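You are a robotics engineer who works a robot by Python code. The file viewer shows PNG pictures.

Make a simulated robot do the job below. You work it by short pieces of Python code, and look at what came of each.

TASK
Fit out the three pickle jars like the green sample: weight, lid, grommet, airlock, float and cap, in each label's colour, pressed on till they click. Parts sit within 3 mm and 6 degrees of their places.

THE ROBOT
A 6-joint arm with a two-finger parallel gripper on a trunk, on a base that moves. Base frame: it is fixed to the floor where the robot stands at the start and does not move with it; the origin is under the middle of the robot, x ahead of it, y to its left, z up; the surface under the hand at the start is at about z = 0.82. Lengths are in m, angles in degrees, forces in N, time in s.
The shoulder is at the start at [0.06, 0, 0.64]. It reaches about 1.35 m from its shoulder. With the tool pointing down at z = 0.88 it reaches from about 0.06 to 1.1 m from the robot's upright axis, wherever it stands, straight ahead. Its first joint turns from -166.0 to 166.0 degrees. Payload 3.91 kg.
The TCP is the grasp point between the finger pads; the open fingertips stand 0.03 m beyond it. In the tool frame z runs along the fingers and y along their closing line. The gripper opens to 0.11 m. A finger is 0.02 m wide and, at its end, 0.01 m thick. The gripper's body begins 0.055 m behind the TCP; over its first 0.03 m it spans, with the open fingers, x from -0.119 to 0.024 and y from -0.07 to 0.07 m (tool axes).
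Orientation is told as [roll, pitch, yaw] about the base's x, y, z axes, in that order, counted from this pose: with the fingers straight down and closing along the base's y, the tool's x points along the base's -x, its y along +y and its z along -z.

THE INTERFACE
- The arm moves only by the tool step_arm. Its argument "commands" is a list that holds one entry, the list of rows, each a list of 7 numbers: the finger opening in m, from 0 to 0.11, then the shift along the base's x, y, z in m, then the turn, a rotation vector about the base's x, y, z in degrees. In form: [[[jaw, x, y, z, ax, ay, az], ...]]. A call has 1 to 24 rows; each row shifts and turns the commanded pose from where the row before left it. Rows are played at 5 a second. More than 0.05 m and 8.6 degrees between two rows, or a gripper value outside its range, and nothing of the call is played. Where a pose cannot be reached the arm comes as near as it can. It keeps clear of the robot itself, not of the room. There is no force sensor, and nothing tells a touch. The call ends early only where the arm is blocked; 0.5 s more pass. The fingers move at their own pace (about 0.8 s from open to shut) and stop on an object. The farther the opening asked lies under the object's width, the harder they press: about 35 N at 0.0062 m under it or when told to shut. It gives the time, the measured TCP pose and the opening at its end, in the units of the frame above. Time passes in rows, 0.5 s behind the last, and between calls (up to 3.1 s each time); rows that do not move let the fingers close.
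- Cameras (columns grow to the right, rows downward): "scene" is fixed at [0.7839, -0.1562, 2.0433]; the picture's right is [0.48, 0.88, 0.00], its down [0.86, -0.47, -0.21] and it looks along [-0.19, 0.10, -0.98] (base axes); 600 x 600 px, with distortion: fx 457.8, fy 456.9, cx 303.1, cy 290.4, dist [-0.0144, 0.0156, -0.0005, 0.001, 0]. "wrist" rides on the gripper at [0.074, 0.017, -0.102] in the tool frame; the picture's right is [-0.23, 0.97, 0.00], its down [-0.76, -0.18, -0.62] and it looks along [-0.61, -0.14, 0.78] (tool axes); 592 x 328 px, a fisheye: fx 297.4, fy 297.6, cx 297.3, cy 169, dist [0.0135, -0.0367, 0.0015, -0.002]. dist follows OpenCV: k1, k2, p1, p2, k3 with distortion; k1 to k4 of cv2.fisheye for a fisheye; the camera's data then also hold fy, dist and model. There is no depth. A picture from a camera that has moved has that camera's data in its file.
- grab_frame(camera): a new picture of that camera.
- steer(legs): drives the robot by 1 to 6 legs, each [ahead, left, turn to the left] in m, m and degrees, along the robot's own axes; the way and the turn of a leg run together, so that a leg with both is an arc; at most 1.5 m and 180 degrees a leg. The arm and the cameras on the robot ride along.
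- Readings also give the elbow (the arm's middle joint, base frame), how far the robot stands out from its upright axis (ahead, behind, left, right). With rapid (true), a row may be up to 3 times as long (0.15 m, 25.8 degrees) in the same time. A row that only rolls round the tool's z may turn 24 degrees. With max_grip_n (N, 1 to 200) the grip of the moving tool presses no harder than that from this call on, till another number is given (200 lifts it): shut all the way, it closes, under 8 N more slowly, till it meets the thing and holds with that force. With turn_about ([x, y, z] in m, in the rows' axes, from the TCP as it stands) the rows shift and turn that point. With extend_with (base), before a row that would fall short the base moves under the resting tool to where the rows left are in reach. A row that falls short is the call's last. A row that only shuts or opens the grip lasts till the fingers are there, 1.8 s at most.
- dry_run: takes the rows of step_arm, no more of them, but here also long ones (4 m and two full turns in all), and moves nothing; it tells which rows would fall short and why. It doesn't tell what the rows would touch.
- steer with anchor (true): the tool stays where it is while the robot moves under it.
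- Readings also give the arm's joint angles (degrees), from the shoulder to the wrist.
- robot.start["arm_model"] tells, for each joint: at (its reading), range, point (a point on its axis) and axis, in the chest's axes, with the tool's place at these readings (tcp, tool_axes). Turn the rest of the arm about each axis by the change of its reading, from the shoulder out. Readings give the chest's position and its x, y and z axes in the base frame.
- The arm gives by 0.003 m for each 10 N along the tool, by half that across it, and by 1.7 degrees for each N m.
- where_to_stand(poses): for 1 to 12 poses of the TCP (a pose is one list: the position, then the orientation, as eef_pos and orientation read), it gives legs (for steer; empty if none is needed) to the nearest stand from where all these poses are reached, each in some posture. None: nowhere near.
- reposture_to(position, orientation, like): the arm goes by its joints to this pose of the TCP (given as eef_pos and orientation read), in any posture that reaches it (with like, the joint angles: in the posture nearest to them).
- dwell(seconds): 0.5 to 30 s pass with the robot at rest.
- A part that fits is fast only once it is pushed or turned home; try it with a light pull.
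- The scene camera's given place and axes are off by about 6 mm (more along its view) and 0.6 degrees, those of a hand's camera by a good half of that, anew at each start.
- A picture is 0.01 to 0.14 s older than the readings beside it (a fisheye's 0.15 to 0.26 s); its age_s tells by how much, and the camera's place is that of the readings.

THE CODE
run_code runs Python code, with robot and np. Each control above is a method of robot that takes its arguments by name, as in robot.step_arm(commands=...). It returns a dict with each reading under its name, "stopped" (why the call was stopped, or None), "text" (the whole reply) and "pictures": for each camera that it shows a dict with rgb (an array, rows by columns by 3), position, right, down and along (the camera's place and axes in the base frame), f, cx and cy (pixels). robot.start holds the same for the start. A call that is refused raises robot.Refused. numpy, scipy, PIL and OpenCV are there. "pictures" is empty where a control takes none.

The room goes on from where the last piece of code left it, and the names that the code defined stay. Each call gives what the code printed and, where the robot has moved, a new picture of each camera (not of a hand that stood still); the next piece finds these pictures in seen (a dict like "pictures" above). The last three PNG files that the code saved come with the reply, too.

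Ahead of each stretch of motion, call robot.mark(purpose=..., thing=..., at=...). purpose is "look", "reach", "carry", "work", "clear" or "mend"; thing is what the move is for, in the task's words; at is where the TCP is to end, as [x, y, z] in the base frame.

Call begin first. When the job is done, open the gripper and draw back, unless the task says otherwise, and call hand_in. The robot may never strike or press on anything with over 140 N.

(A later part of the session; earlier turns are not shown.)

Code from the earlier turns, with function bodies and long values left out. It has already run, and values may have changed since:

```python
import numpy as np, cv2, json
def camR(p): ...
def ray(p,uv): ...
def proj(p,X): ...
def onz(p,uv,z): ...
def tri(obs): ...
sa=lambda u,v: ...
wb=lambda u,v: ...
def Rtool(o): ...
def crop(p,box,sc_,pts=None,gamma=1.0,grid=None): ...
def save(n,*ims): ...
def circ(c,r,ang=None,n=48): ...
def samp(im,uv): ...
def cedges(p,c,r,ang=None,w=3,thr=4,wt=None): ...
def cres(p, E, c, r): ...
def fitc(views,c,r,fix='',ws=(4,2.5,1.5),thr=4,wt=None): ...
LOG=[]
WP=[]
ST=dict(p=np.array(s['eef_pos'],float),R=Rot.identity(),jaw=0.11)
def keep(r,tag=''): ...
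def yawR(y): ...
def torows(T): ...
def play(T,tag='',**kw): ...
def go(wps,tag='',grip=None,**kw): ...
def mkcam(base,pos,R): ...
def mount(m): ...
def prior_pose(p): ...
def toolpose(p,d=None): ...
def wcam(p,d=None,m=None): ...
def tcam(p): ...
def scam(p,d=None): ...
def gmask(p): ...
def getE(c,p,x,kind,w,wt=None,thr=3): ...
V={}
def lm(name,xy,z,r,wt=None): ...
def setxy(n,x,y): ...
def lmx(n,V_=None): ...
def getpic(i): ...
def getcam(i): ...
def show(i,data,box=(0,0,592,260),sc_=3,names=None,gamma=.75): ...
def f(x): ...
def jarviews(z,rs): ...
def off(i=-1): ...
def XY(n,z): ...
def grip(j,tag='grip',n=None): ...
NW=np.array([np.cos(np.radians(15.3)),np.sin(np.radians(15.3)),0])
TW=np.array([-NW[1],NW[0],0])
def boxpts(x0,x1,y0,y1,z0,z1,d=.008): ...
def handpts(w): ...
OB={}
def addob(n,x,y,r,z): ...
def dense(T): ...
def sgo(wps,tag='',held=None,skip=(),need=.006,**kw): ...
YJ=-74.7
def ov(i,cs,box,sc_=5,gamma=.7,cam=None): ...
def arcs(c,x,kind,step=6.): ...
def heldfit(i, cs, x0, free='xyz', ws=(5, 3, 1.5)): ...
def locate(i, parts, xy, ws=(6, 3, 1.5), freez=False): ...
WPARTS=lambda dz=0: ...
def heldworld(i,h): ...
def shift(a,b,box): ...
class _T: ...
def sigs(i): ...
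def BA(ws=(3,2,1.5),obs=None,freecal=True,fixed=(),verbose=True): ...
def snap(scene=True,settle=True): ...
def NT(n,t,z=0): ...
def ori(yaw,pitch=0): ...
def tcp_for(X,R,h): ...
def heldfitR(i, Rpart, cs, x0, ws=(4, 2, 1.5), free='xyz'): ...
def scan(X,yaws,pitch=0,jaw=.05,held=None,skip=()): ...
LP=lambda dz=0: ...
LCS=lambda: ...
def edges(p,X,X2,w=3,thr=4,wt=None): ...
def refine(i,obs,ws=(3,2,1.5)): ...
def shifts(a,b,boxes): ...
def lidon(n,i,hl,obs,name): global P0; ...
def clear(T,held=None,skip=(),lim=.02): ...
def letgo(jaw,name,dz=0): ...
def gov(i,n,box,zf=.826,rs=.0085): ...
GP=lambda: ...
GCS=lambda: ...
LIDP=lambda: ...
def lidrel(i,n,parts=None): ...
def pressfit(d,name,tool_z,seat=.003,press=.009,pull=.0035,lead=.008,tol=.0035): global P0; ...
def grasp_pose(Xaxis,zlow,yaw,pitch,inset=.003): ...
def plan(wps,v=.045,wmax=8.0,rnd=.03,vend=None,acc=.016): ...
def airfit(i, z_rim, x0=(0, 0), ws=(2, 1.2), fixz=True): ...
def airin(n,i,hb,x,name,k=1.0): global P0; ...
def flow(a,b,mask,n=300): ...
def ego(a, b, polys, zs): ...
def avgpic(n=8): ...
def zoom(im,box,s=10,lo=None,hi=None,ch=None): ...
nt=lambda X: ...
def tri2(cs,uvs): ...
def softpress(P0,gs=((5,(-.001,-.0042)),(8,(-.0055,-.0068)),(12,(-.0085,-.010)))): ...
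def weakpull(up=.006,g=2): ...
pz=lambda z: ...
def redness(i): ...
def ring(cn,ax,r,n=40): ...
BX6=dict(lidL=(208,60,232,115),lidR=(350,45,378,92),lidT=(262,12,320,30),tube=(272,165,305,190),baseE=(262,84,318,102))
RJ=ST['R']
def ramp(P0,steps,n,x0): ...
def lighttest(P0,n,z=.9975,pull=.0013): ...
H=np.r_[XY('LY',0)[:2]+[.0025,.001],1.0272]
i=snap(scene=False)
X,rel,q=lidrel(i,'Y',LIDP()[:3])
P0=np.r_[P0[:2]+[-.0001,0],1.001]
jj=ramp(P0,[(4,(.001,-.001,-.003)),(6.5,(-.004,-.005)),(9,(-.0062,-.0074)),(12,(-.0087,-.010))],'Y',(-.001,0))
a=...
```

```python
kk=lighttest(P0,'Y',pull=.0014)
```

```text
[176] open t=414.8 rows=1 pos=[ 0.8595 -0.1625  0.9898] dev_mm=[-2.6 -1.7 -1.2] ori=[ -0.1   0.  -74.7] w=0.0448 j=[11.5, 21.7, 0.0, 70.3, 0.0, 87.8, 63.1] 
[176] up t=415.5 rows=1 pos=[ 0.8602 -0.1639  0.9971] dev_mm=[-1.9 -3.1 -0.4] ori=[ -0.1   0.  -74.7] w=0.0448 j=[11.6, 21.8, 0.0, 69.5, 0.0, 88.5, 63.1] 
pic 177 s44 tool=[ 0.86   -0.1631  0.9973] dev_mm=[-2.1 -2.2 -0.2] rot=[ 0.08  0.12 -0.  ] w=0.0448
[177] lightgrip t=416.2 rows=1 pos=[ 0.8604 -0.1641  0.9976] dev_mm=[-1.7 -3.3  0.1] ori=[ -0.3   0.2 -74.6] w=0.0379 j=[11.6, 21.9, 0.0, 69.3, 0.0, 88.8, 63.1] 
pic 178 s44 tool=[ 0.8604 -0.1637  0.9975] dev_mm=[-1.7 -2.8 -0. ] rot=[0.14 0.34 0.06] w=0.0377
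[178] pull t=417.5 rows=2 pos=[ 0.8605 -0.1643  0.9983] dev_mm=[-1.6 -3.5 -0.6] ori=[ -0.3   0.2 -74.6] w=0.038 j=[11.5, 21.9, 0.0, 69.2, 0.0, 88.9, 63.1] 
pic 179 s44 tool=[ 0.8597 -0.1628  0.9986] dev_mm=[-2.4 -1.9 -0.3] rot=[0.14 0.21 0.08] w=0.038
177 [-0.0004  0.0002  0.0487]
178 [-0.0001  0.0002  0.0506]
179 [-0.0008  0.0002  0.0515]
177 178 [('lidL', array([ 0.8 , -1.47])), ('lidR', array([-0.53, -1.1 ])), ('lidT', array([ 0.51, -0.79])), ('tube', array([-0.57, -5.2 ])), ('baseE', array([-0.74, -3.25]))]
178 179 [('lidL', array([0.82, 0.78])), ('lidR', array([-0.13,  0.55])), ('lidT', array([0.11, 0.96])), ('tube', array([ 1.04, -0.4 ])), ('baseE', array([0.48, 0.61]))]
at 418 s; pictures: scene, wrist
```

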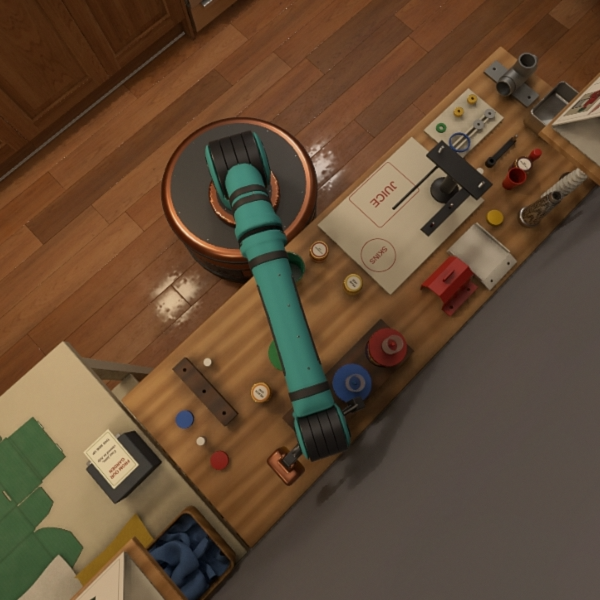

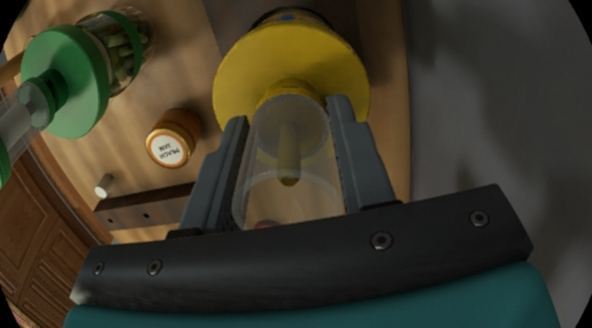

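```python
Q=ST['p'].copy()
play([(Q,RJ,0.)]*2,'lightgrip',max_grip_n=3);i1=snap(scene=False)
play([(Q+[0,0,.0006],RJ,0.),(Q+[0,0,.0012],RJ,0.)],'pull');i2=snap(scene=False)
for k in(179,i1,i2):print(k,lidrel(k,'Y',LIDP()[:3])[1])
shifts(179,i1,BX6);shifts(i1,i2,BX6)
```

```text
[179] lightgrip t=418.8 rows=2 pos=[ 0.8596 -0.1638  0.9984] dev_mm=[-2.5 -3.  -0.5] ori=[ -0.2   0.1 -74.5] w=0.0376 j=[11.6, 21.8, 0.0, 69.4, 0.1, 88.7, 63.1] 
pic 180 s44 tool=[ 0.8596 -0.163   0.9987] dev_mm=[-2.5 -2.1 -0.2] rot=[0.09 0.13 0.12] w=0.0376
[180] pull t=420.1 rows=2 pos=[ 0.8602 -0.1637  0.9986] dev_mm=[-1.9 -2.9 -1.5] ori=[ -0.3   0.1 -74.5] w=0.0376 j=[11.5, 21.8, 0.0, 69.3, 0.0, 88.8, 63.1] 
pic 181 s44 tool=[ 0.8602 -0.163   0.9989] dev_mm=[-1.9 -2.1 -1.2] rot=[0.08 0.14 0.12] w=0.0376
179 [-0.0008  0.0002  0.0515]
180 [-0.0007  0.0002  0.0516]
181 [-0.0006  0.0001  0.0514]
179 180 [('lidL', array([-0.08, -0.41])), ('lidR', array([-0.11, -0.01])), ('lidT', array([-0.22, -0.17])), ('tube', array([0.11, 0.04])), ('baseE', array([0.23, 0.39]))]
180 181 [('lidL', array([-0.19, -0.04])), ('lidR', array([-0.27, -0.35])), ('lidT', array([-0.39, -0.11])), ('tube', array([ 0.18, -0.17])), ('baseE', array([ 0.04, -0.49]))]
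at 421 s; pictures: scene, wrist
```

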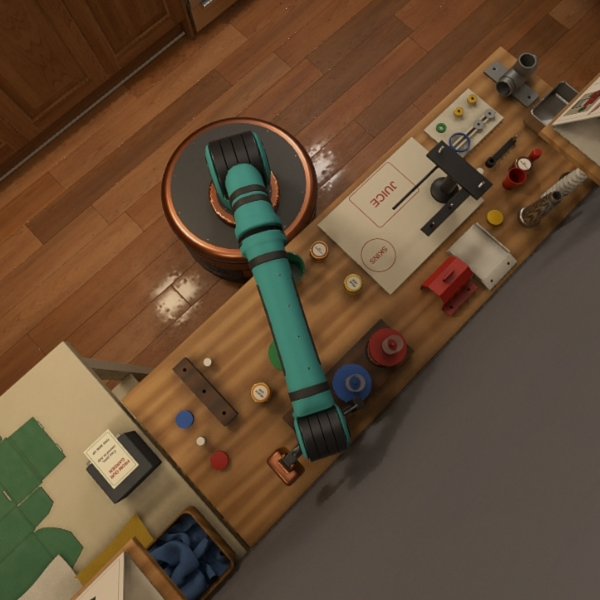

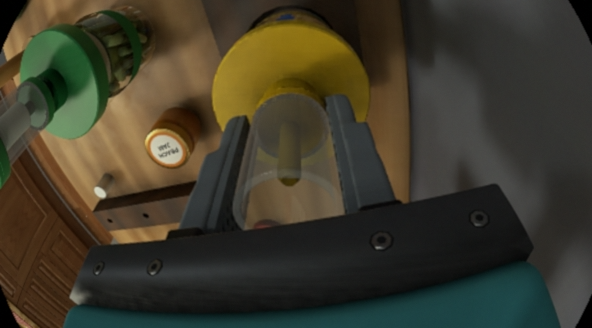

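```python
pY=ST['p'].copy()
V['LY.x'],V['LY.y']=.8600,-.1632
addob('aYj',.8600,-.1632,.019,1.030)
obf2=OB.pop('f2')
GF=np.array([.7674+.0025,-.4390+.0018,.8726])
wps=[(pY+[0,0,.082],YJ,.05),(GF*[1,1,0]+[.012,.05,1.0],YJ,.042),(GF+[0,0,.05],YJ,.038),(GF,YJ,.036)]
j0=ST['jaw'];ST['jaw']=.05
T=plan(wps,vend=.005)
print(len(T),clear(dense(T),None,()))
ST['jaw']=j0
FL=lambda:[(V['zf'],V['rf'],'all',None)]
for k in (156,168,170,172):
    for n in('f1','f2'):
        try:print(k,n,locate(k,FL(),XY(n,0),ws=(3,2,1.5))[::2])
        except Exception as ex:print(k,n,'-')
save('a.png',crop(WP[168],(480,135,560,215),8,gamma=.7),crop(WP[156],(40,45,120,125),8,gamma=.7))
```

```text
14 {('fingers', 'jYc'): (0.0121, 0), ('fingers', 'aYj'): (0.0031, 4), ('fingers', 'cR'): (0.0152, 27)}
156 f1 (array([ 0.6028, -0.3373,  0.    ]), 0.14)
156 f2 -
168 f1 (array([ 0.6021, -0.3368,  0.    ]), 0.01)
168 f2 (array([ 0.7679, -0.4391,  0.    ]), 0.13)
170 f1 (array([ 0.6023, -0.3366,  0.    ]), 0.12)
170 f2 -
172 f1 (array([ 0.6024, -0.3373,  0.    ]), 0.06)
172 f2 -
at 421 s; pictures: a.png
```

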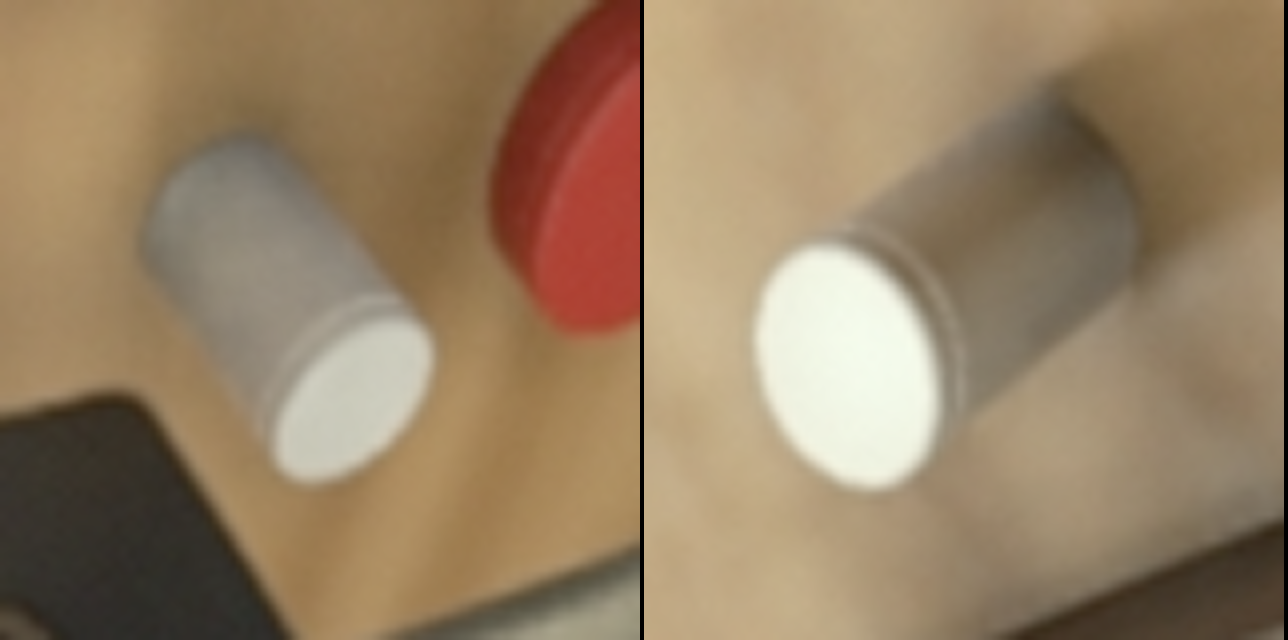

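```python
robot.mark(purpose='clear',thing='yellow airlock',at=(pY+[0,0,.08]).tolist())
play([(pY,RJ,.05)],'open')
i=snap(scene=False,settle=False);shifts(181,i,BX6)
T=plan(wps,vend=.005)
robot.mark(purpose='reach',thing='float',at=GF.tolist())
play(T,'reach f2')
i=snap()
x,Es,q=heldfit(i,[(0,V['rf'],'all',None)],(0,0,.0228),free='xy',ws=(4,2,1.5));print(x,q,len(Es[0]))
x3,Es,q=heldfit(i,[(0,V['rf'],'all',None)],x,free='xyz',ws=(2,1.5));print(x3,q)
save('a.png',crop(WP[i],(225,70,355,190),8,pts=Es,grid=10,gamma=.7))
```

```text
[181] open t=421.2 rows=1 pos=[ 0.859  -0.1631  1.0012] dev_mm=[-3.1 -2.3  1.1] ori=[ -0.2   0.2 -74.5] w=0.0495 j=[11.6, 21.9, 0.0, 69.0, 0.1, 89.0, 63.1] 
pic 182 s44 tool=[ 0.8594 -0.163   1.0014] dev_mm=[-2.7 -2.1  1.3] rot=[0.15 0.21 0.1 ] w=0.0495
181 182 [('lidL', array([ 0.37, -1.76])), ('lidR', array([-1.14, -1.24])), ('lidT', array([ 0.33, -1.02])), ('tube', array([-1.41, -5.49])), ('baseE', array([-1.12, -3.42]))]
[182] reach f2 t=424.7 rows=14 pos=[ 0.7674 -0.4388  0.8727] dev_mm=[-2.5 -1.6  0.1] ori=[ -0.2   0.3 -74.5] w=0.0367 j=[31.9, 24.2, 0.0, 79.0, 0.2, 76.8, 42.5] 
pic 183 s45 tool=[ 0.7675 -0.4391  0.8728] dev_mm=[-2.4 -1.9  0.2] rot=[0.25 0.22 0.2 ] w=0.0367
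[0.0001 0.0009 0.0228] 0.22509481846733925 54
[0.0008 0.0011 0.0218] 0.14939616199179895
at 425 s; pictures: scene, wrist, a.png
```

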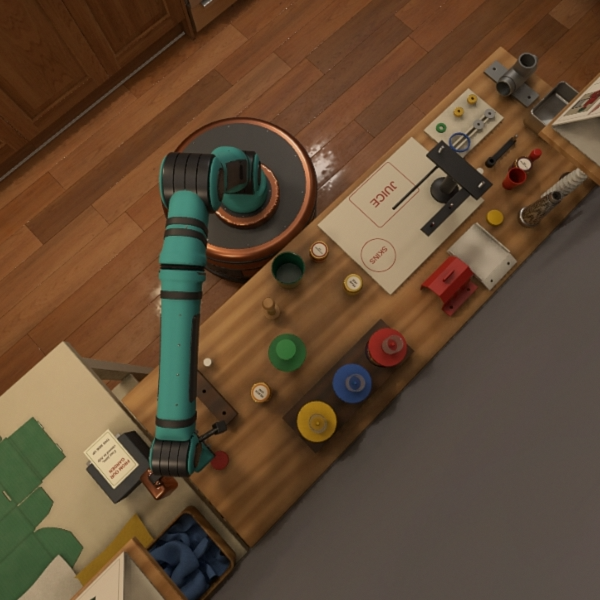

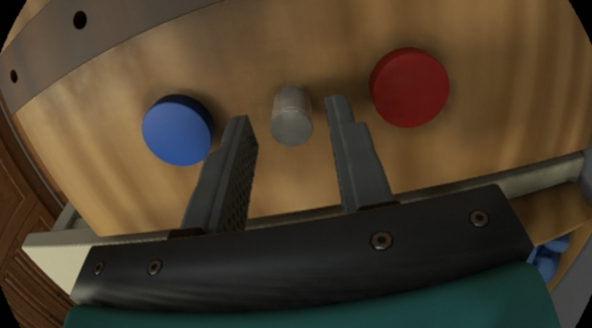

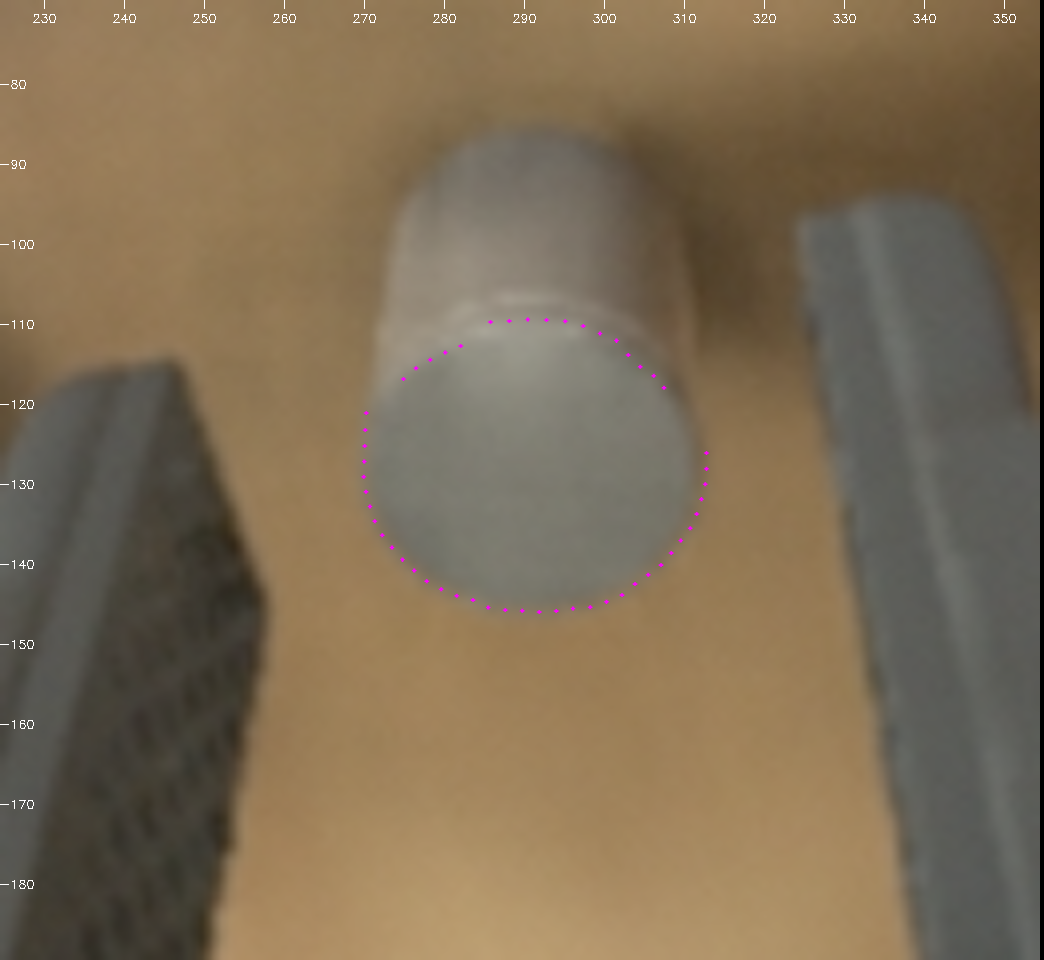

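```python
CP=lambda:[(V['zc'],V['rc'],'all',None)]
for n in('cB','cR'):
    for k in(183,168):
        try:print(k,n,locate(k,CP(),XY(n,0),ws=(4,2,1.5))[::2])
        except Exception:pass
GF2=GF+np.r_[.001*NW[:2],0]
play([(GF2,RJ,.026),(GF2,RJ,0.)],'grip f2',max_grip_n=6)
i0=snap(scene=False)
x,Es,q=heldfit(i0,[(0,V['rf'],'all',None)],(0,0,.0228),free='xy',ws=(3,2,1.5));print(x,q)
HF=(.010,.0228,.053,.02)
H=np.array([.8600+.0022,-.1632+.0018,1.092])
wps=[(GF2+[0,0,.07],YJ,0),(GF2*[1,1,0]+[.03,.08,1.06],YJ,0),(H+[-.012,-.04,.022],YJ,0),(H,YJ,0)]
T=plan(wps,vend=.004,acc=.012)
print(len(T),clear(dense(T),HF,()),LOG[-1]['w'])
if .018<LOG[-1]['w']<.022:
    robot.mark(purpose='carry',thing='float',at=H.tolist())
    play(T,'carry f2')
    i=snap()
    print(lidrel(i,'Y',LIDP()[:3]))
    x,Es,q=heldfit(i,[(0,V['rf'],'all',None)],(0,0,.0228),free='xy',ws=(3,2,1.5));print(x,q)
    save('a.png',crop(WP[i0],(225,30,355,190),5,grid=10,gamma=.7),crop(WP[i],(225,30,355,190),5,pts=Es,grid=10,gamma=.7))
```

```text
183 cB (array([ 0.7002, -0.4559,  0.    ]), 0.12)
168 cB (array([ 0.7   , -0.4559,  0.    ]), 0.12)
183 cR (array([ 0.8316, -0.4232,  0.    ]), 0.25)
168 cR (array([ 0.8313, -0.4234,  0.    ]), 0.25)
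[183] grip f2 t=427.5 rows=2 pos=[ 0.7687 -0.4384  0.8734] dev_mm=[-2.2 -1.5  0.8] ori=[ -0.1   0.  -74.6] w=0.0196 j=[31.8, 24.2, 0.0, 78.9, 0.0, 76.7, 42.7] 
pic 184 s45 tool=[ 0.7691 -0.4387  0.8738] dev_mm=[-1.8 -1.8  1.2] rot=[0.02 0.05 0.23] w=0.0196
[-0.0003  0.0004  0.0228] 0.4679573358903804
14 {('held', 'aYj'): (0.009, 27)} 0.0196
[184] carry f2 t=431.3 rows=14 pos=[ 0.8591 -0.1636  1.0917] dev_mm=[-3.1 -2.2 -0.3] ori=[ -0.1  -0.1 -74.6] w=0.0196 j=[11.5, 23.4, 0.0, 57.1, -0.1, 99.3, 63.0] 
pic 185 s46 tool=[ 0.8593 -0.1634  1.0917] dev_mm=[-2.9 -2.  -0.3] rot=[-0.09  0.09  0.15] w=0.0196
(array([ 0.8592, -0.1643,  0.9464]), array([-0.0007, -0.    ,  0.1453]), 0.17)
[-0.0001  0.0004  0.0228] 0.376893309120349
at 432 s; pictures: scene, wrist, a.png
```

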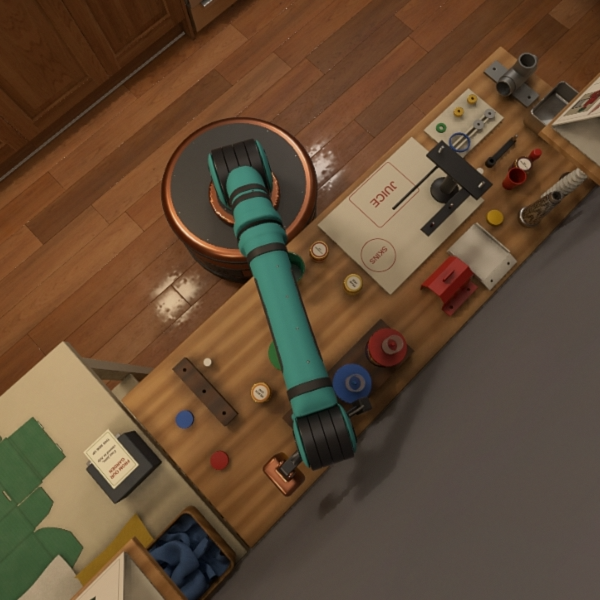

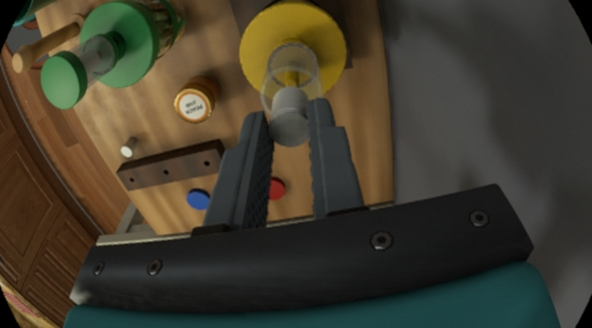

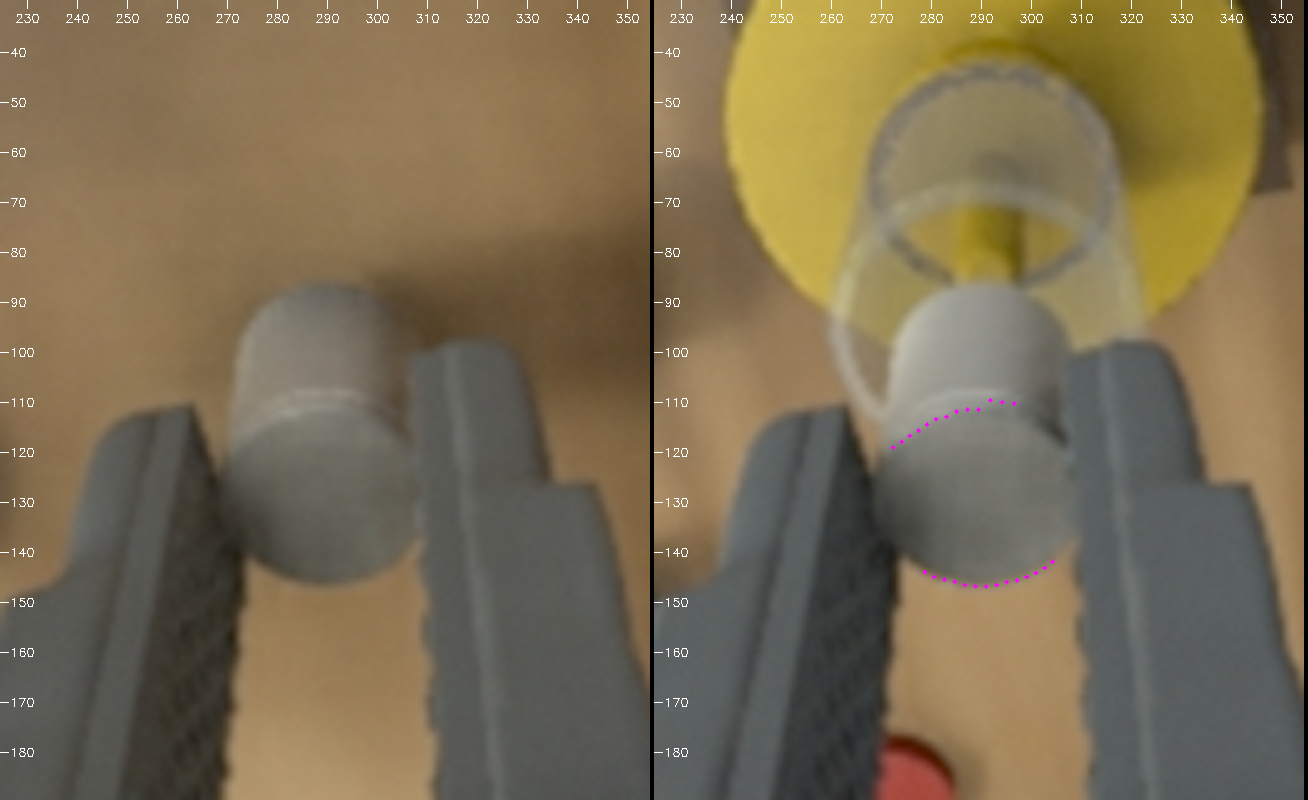

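```python
def rimrel(i,x0,zr,ws=(3,2,1.2),arc=None,show=False):
    # airlock rim centre in the tool frame, with its depth zr fixed
    arc=180+np.arange(-100,101,5.) if arc is None else arc
    x,Es,q=heldfit(i,[(0,V['rari'],arc,None),(0,V['rar'],arc,None)],(x0[0],x0[1],zr),free='xy',ws=ws)
    return x,Es,round(float(q),2)
X,rel,q=lidrel(185,'Y',LIDP()[:3])
zr=rel[2]-(.019+V['zar']-V['za0'])
x,Es,q=rimrel(185,rel,zr,ws=(2,1.2,1.2));print(rel,x,q,[len(E) for E in Es])
xb,Eb,q=heldfit(185,[(0,V['ra'],180+np.arange(-70,71,5.),None)],(rel[0],rel[1],zr+V['zar']-V['za1']),free='xy',ws=(2,1.2));print('base top',xb,q)
xf,Ef,q=heldfit(185,[(0,V['rf'],180+np.arange(-70,71,7.),None)],(0,0,.0228+.0297),free='xy',ws=(2.5,1.5));print('float bottom',xf,q)
print(arcs(tcam(WP[185]),np.r_[0,0,.05,.01],np.array([0.,180])))
save('a.png',crop(WP[185],(245,30,335,155),9,pts=Es+Eb+Ef,grid=10,gamma=.9))
```

```text
[-0.0007 -0.      0.1453] [-0.001  -0.0003  0.0632] 0.21 [35, 33]
base top [-0.0008  0.0004  0.1187] 0.22390920225232852
float bottom [-0.0002 -0.0001  0.0525] 0.06247684180265617
[-164.214   15.786]
at 432 s; pictures: a.png
```

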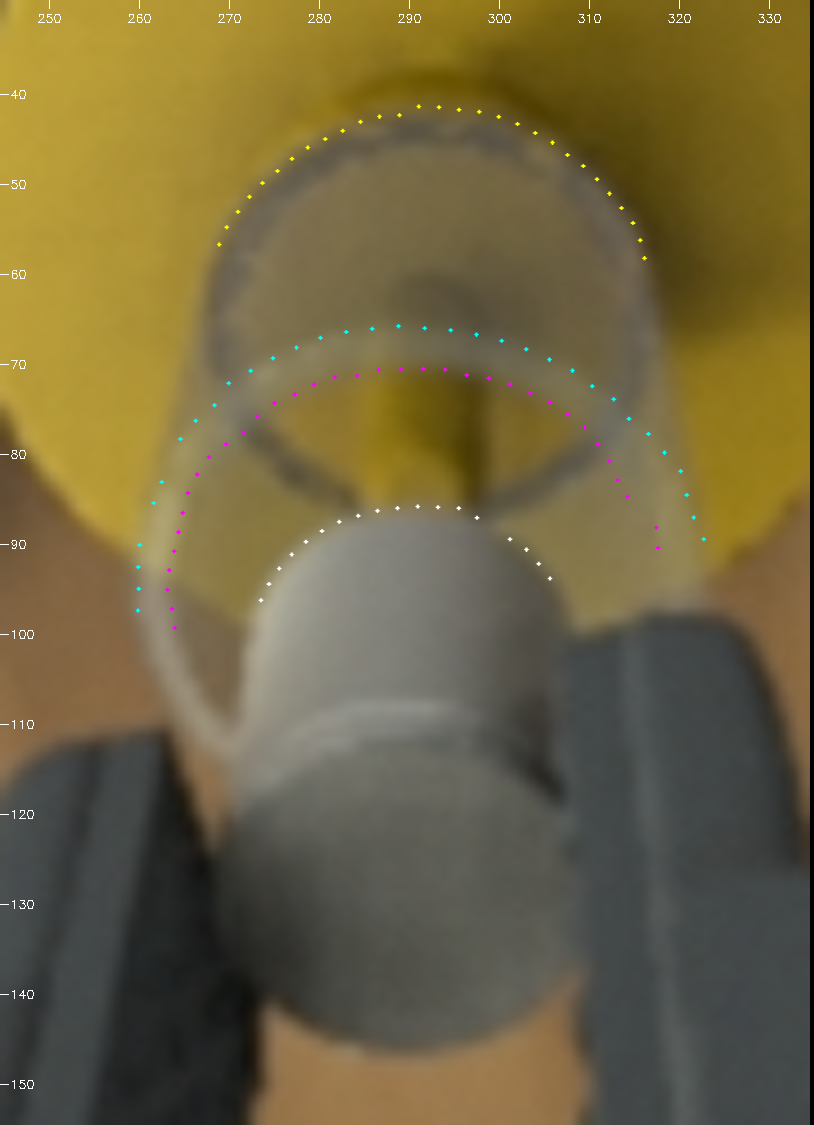

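```python
TX=np.r_[TW[:2],0];TY=np.r_[NW[:2],0]
PF=np.r_[H[:2],1.0596]-.0007*TX-.0002*TY
robot.mark(purpose='carry',thing='float',at=PF.tolist())
play([(PF+[0,0,dz],RJ,0.) for dz in(.027,.019,.011,.005,.0015,0)],'lower f2')
i=snap(scene=False)
def fcheck(i,n):
    X,rel,q=lidrel(i,n,LIDP()[:3]);zr=rel[2]-(.019+V['zar']-V['za0'])
    x,Es,q2=rimrel(i,rel,zr,ws=(2,1.2,1.2),arc=180+np.arange(-60,61,4.))
    xf,Ef,q3=heldfit(i,[(0,V['rf'],np.arange(-50,51,5.),None)],(0,0,.0228),free='xy',ws=(2.5,1.5))
    print('lid',rel,q,'rim',x,q2,'float top',xf,round(float(q3),2));return Es+Ef
Es=fcheck(i,'Y')
save('a.png',crop(WP[i],(235,40,345,160),9,pts=Es,grid=10,gamma=.9))
```

```text
[185] lower f2 t=433.2 rows=6 pos=[ 0.8601 -0.1641  1.0603] dev_mm=[-2.1 -2.   0.7] ori=[ -0.1  -0.1 -74.6] w=0.0196 j=[11.5, 22.7, 0.0, 61.6, -0.1, 95.5, 63.0] 
pic 186 s46 tool=[ 0.86   -0.1638  1.0605] dev_mm=[-2.2 -1.7  0.9] rot=[-0.08  0.07  0.14] w=0.0196
lid [-0.0003 -0.0006  0.1142] 0.26 rim [-0.0005 -0.0009  0.032 ] 0.21 float top [-0.0003  0.0005  0.0228] 0.15
at 434 s; pictures: scene, wrist, a.png
```

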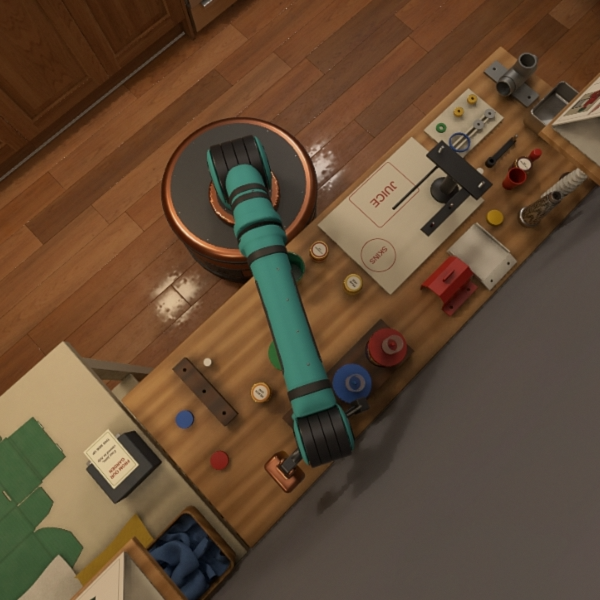

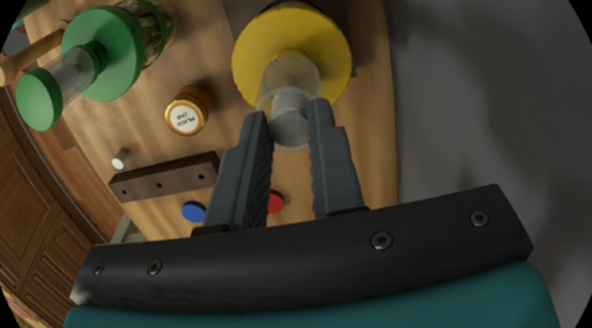

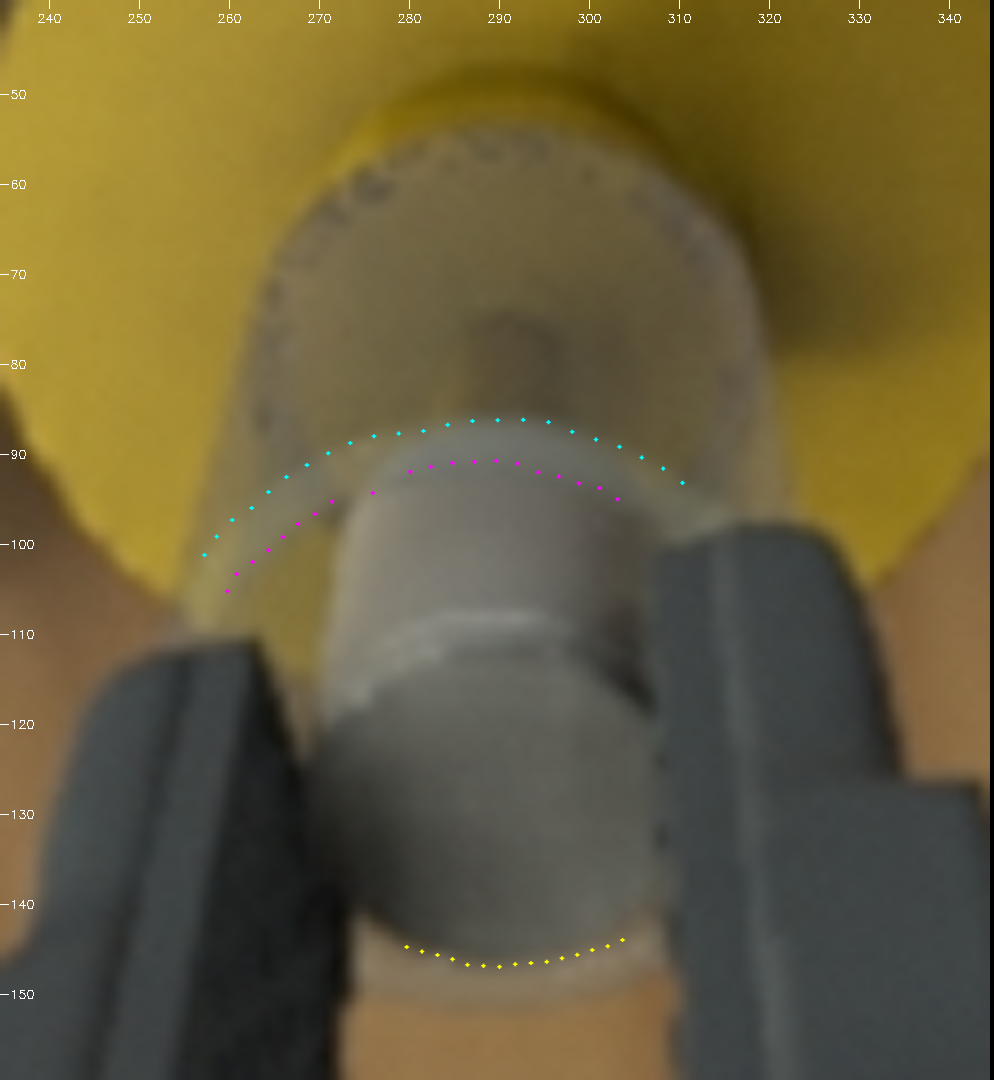

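```python
PF2=PF-.0008*TY-.0001*TX+[0,0,-.0015]
play([(PF2,RJ,0.),(PF2,RJ,0.)],'lower f2')
robot.mark(purpose='clear',thing='float',at=PF2.tolist())
play([(PF2,RJ,.034)],'release f2')
i=snap()
X,rel,q=lidrel(i,'Y',LIDP()[:3]);zr=rel[2]-(.019+V['zar']-V['za0'])
x,Es,q2=rimrel(i,rel,zr,ws=(2,1.2,1.2),arc=180+np.arange(-60,61,4.));print(rel,x,q2)
c=tcam(WP[i])
pts=[proj(c,circ(np.r_[x[:2],zr+.014],.01,n=40)),proj(c,circ(np.r_[x[:2],zr+.044],.01,n=40))]
save('a.png',crop(WP[i],(235,40,345,160),7,grid=10,gamma=.9),crop(WP[i],(235,40,345,160),7,pts=pts,grid=10,gamma=.9))
```

```text
[186] lower f2 t=434.3 rows=2 pos=[ 0.8599 -0.163   1.0582] dev_mm=[-1.5 -0.6  0.1] ori=[ -0.1  -0.1 -74.6] w=0.0196 j=[11.5, 22.6, 0.0, 61.9, -0.1, 95.3, 62.9] 
[186] release f2 t=434.8 rows=1 pos=[ 0.8592 -0.1628  1.0584] dev_mm=[-2.2 -0.4  0.3] ori=[ -0.1   0.  -74.6] w=0.0346 j=[11.6, 22.5, 0.0, 62.0, 0.0, 95.3, 62.9] 
pic 187 s47 tool=[ 0.8591 -0.163   1.0587] dev_mm=[-2.3 -0.6  0.6] rot=[0.05 0.09 0.13] w=0.0346
[-0.0005  0.0005  0.1125] [-0.0008  0.0002  0.0304] 0.18
at 435 s; pictures: scene, wrist, a.png
```

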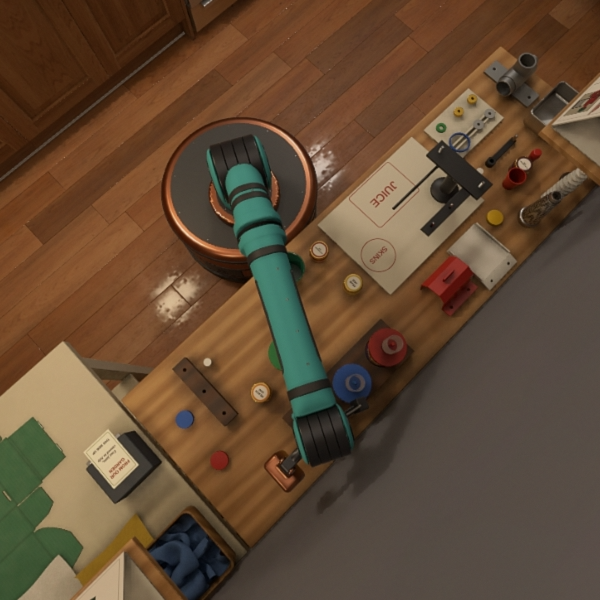

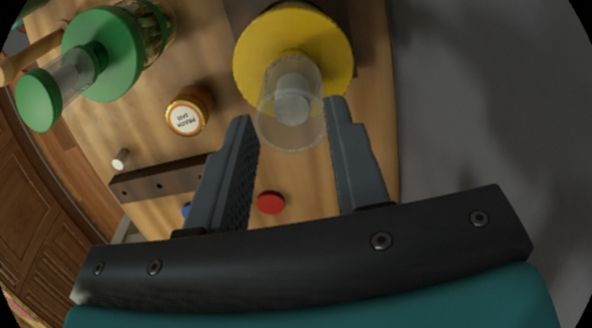

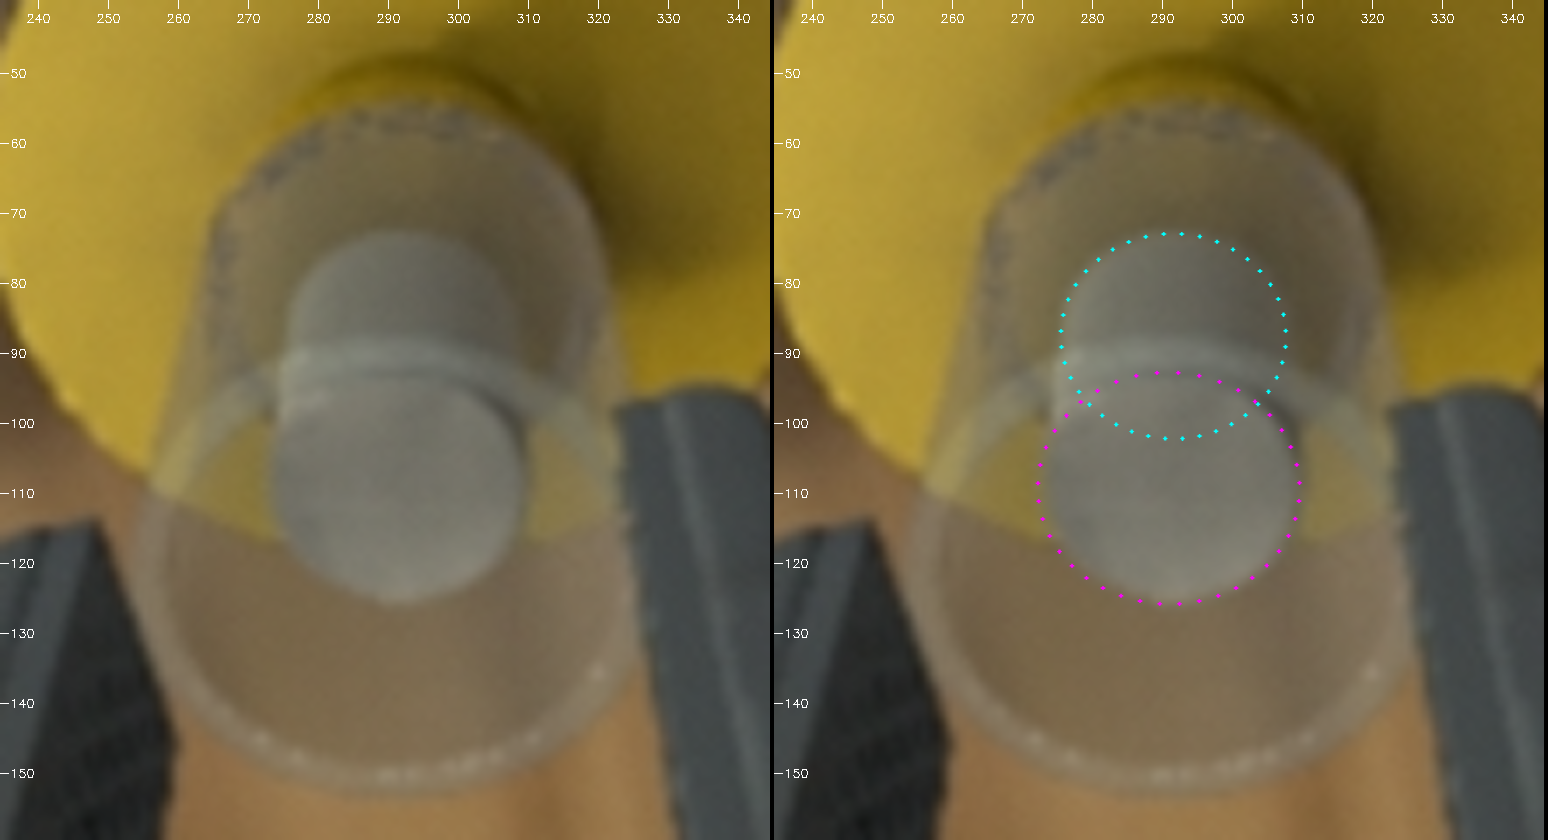

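```python
c=tcam(WP[186])
def onx(c,uv,x):
    a=onz(c,uv,0.);b=onz(c,uv,.05);a=np.ravel(a);b=np.ravel(b);t=(x-a[0])/(b[0]-a[0]);return a+t*(b-a)
for uv in[(306.5,100.5),(314,99),(322,97.5),(327,100),(331,110),(335,126),(343,126.5),(346,133),(350,160),(362,205),(262.5,111),(250,112),(244,117),(238,143),(225,151)]:
    print(uv,np.round(onx(c,uv,.01)*1e3,1))
save('a.png',crop(WP[186],(0,0,170,140),7,grid=10,gamma=.8))
save('b.png',crop(WP[186],(180,80,400,240),5,grid=10,gamma=.7))
```

```text
(306.5, 100.5) [10.  10.6 28.8]
(314, 99) [10.  14.2 28.8]
(322, 97.5) [10.  18.  28.6]
(327, 100) [10.  20.1 25. ]
(331, 110) [10.  20.9 14.7]
(335, 126) [10.  21.1  1.1]
(343, 126.5) [10.  24.  -0.4]
(346, 133) [10.  24.5 -5.3]
(350, 160) [ 10.   23.6 -21.6]
(362, 205) [ 10.   24.  -42.1]
(262.5, 111) [ 10.  -10.8  27.9]
(250, 112) [ 10.  -17.4  30. ]
(244, 117) [ 10.  -19.9  26.1]
(238, 143) [ 10.  -19.1   3.4]
(225, 151) [ 10.  -24.1  -0.6]
at 435 s; pictures: a.png, b.png
```

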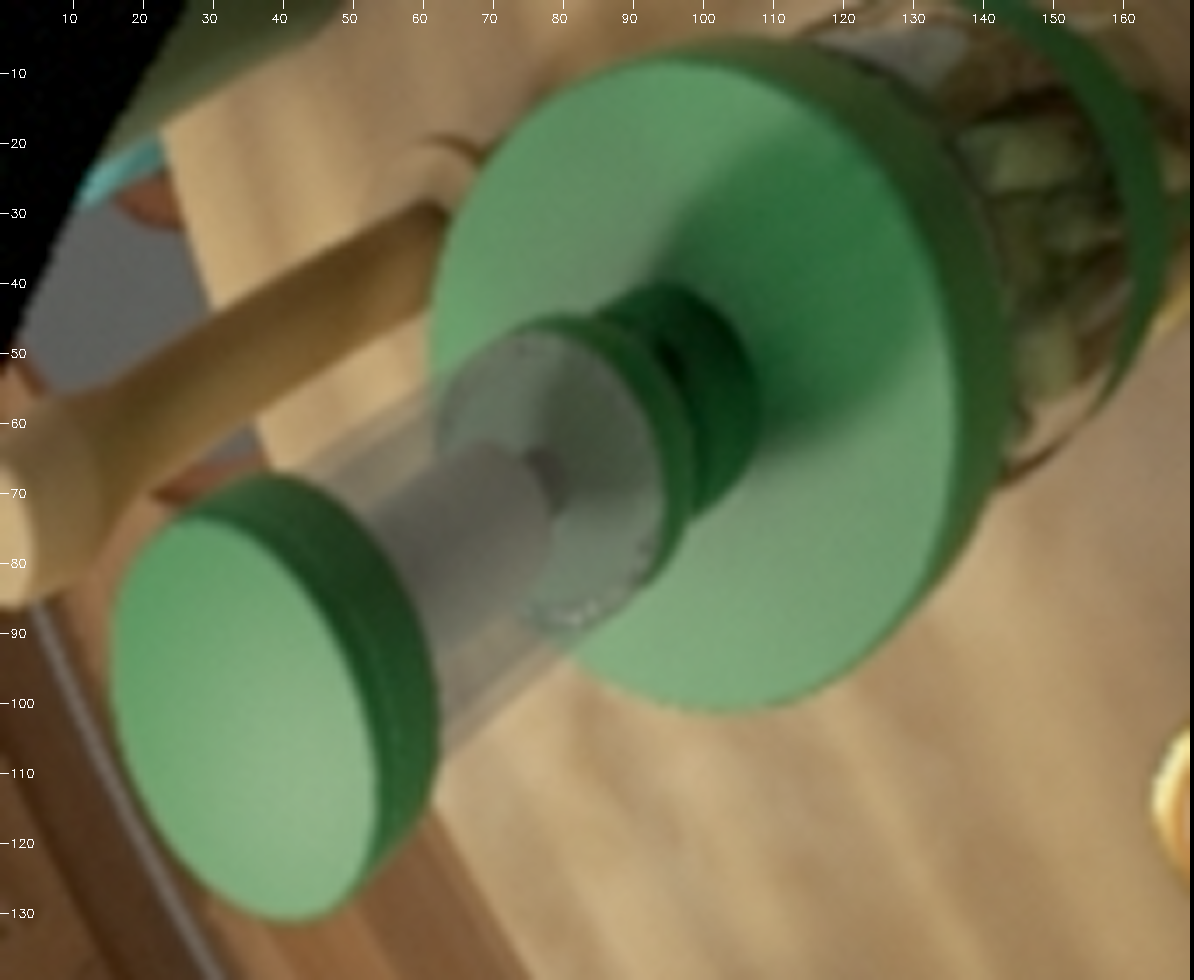

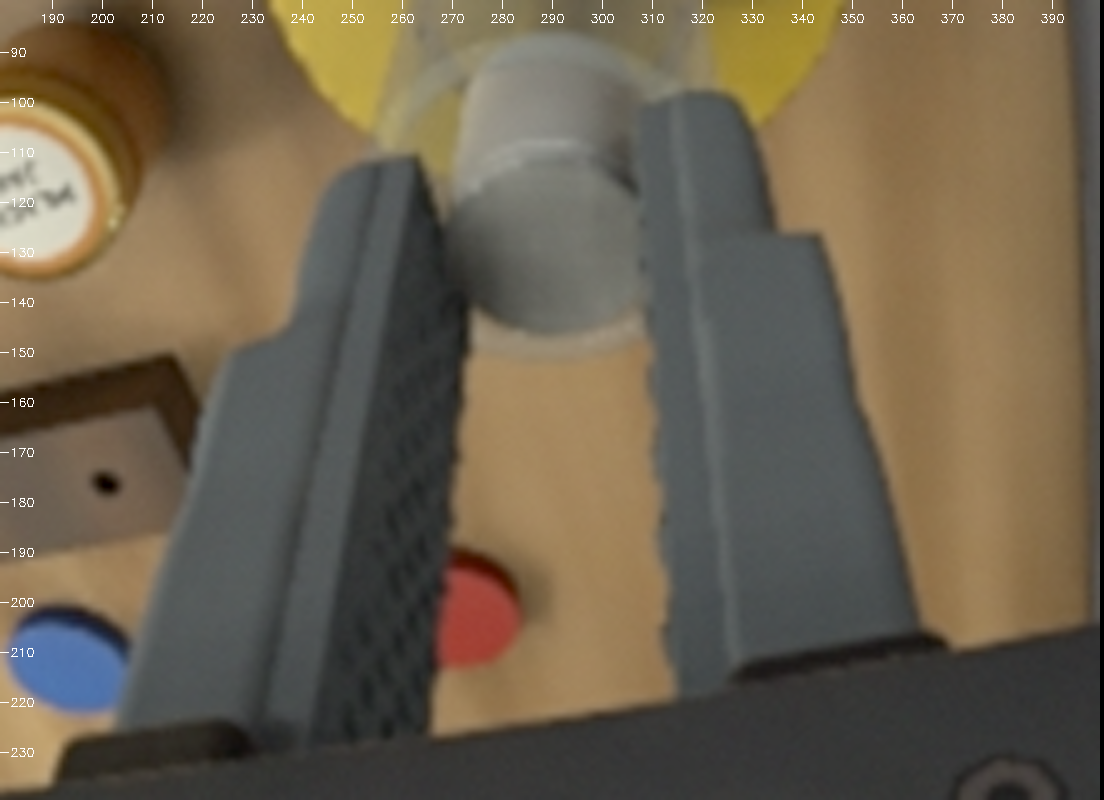

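```python
for e in LOG[:48]:
    if e['tag']!='rest':print(e['t'],e['tag'],np.round(e['cp'],4),np.round((e['pos']-e['cp'])*1e3,1),e['w'])
```

```text
0.0 start [ 0.6804 -0.1571  1.0971] [0. 0. 0.] 0.1101
2.9 w1 in [ 0.8  -0.28  1.03] [-2.1 -0.2  0.4] 0.0504
4.3 w1 hover [ 0.835 -0.298  0.905] [-1.9 -1.3  0.8] 0.0357
5.5 w1 down [ 0.8342 -0.2934  0.8583] [-0.7 -0.9  3.1] 0.0341
6.0 grip [ 0.8342 -0.2934  0.8583] [-2.2  0.2  2.9] 0.0146
8.2 w1 over jar [ 0.8603 -0.1604  1.0013] [-5.4 -4.9  1.3] 0.0145
9.4 off wall [ 0.8265 -0.1696  1.0013] [-0.8  0.1  1.5] 0.0145
12.8 w1 over jar [ 0.8599 -0.1614  0.9963] [-1.1  0.   0.8] 0.0145
14.0 w1 set [ 0.861  -0.1626  0.9436] [-1.6 -1.2  4.8] 0.0145
14.6 open [ 0.861  -0.1626  0.9456] [-1.6 -1.4  2.6] 0.0238
18.0 w2 hover [ 0.615  -0.5065  0.8985] [-0.9 -0.8 -0.3] 0.0336
18.9 w2 down [ 0.6161 -0.5052  0.8599] [-1.9 -1.8  1.3] 0.0336
19.5 grip [ 0.6161 -0.5052  0.8599] [-2.  -2.   1.4] 0.0152
23.5 w2 over jar [ 0.8288 -0.0463  0.9985] [-0.9 -0.2  0.7] 0.0152
24.5 w2 set [ 0.8287 -0.0455  0.9453] [-0.8  0.2  2. ] 0.0152
25.1 open [ 0.8287 -0.0455  0.9453] [-1.1  0.3  1.9] 0.0236
28.5 w3 hover [0.7911 0.2143 0.9001] [-3.8 -1.5 -0.8] 0.0339
30.1 w3 down [0.7917 0.2134 0.863 ] [-2.  -3.1  1.2] 0.0339
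30.6 grip [0.7917 0.2134 0.863 ] [-1.8 -3.1  0.9] 0.0142
33.2 w3 over jar [0.7953 0.0785 0.9993] [-0.6 -1.4  0.6] 0.0142
34.9 w3 set [0.7938 0.0778 0.947 ] [-2.6 -2.2  3.2] 0.0142
35.4 open [0.7938 0.0778 0.947 ] [-2.1 -0.7  2.4] 0.0238
39.6 lB hover [ 0.639  -0.0127  0.8988] [-2.5 -1.3  0. ] 0.0495
41.1 lB down [ 0.6393 -0.0122  0.8656] [-2.6 -0.7  1.3] 0.0495
42.2 grip [ 0.6393 -0.0122  0.8656] [-2.4 -0.9  1.1] 0.0307
45.7 lB over jar [ 0.8284 -0.0466  0.9935] [-1.7 -1.2  0.6] 0.0307
47.6 lB seat [ 0.8284 -0.0462  0.9716] [-1.6 -1.3  6.9] 0.0307
48.7 lB press [ 0.8284 -0.0462  0.9646] [-2.5 -0.9 13.2] 0.0307
50.3 lB pull [ 0.8284 -0.0462  0.9814] [-2.1 -1.  -1.8] 0.0307
51.7 set, open [ 0.8284 -0.0462  0.9756] [-2.  -1.6  0.7] 0.0495
55.2 lY hover [ 0.573  -0.2526  0.8988] [-1.7 -2.   0.2] 0.0495
56.9 lY down [ 0.5738 -0.2521  0.8666] [-2.2 -1.4 -0.3] 0.0495
57.8 grip [ 0.5738 -0.2521  0.8666] [-2.1 -1.4  1.3] 0.0307
61.4 lY over jar [ 0.8603 -0.162   0.994 ] [-2.4 -2.7  1. ] 0.0306
63.0 seat [ 0.8616 -0.1614  0.9743] [-2.4 -1.   5.6] 0.0306
at 435 s; pictures: none, as the robot has not moved
```

```python
PP=PF2-.0006*TX+.0001*TY
robot.mark(purpose='work',thing='float',at=(PP+[0,0,-.0205]).tolist())
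play([(PP+[0,0,.0005],RJ,0.)],'shut',max_grip_n=12)
print(LOG[-1]['w'])
if LOG[-1]['w']<.002:
    play([(PP+[0,0,-dz],RJ,0.) for dz in(.003,.008,.013,.016,.0185,.0205)],'press f')
    i=snap(scene=False)
    X,rel,q=lidrel(i,'Y',LIDP()[:3]);print(rel,q,'load',(rel[2]-ST['p'][2]+.9460)/.0003)
    save('a.png',crop(WP[i],(225,40,355,190),7,grid=10,gamma=.8))
```

```text
[187] shut t=437.9 rows=1 pos=[ 0.8588 -0.1637  1.0596] dev_mm=[-2.9 -0.7  1. ] ori=[  0.    0.  -74.8] w=0.0 j=[11.6, 22.6, 0.0, 61.7, 0.0, 95.4, 63.2] 
0.0
[187] press f t=439.4 rows=6 pos=[ 0.861  -0.163   1.0585] dev_mm=[-0.7 -0.  20.9] ori=[  1.6  -0.3 -74.9] w=0.0 j=[11.7, 22.3, 0.0, 62.7, 0.5, 93.4, 63.2] 
pic 188 s47 tool=[ 0.8614 -0.1623  1.0584] dev_mm=[-0.3  0.7 20.8] rot=[ 0.21 -1.72 -0.16] w=0.0
[-0.0002 -0.0074  0.1122] 0.16 load 68.7833408609199
at 440 s; pictures: scene, wrist, a.png
```

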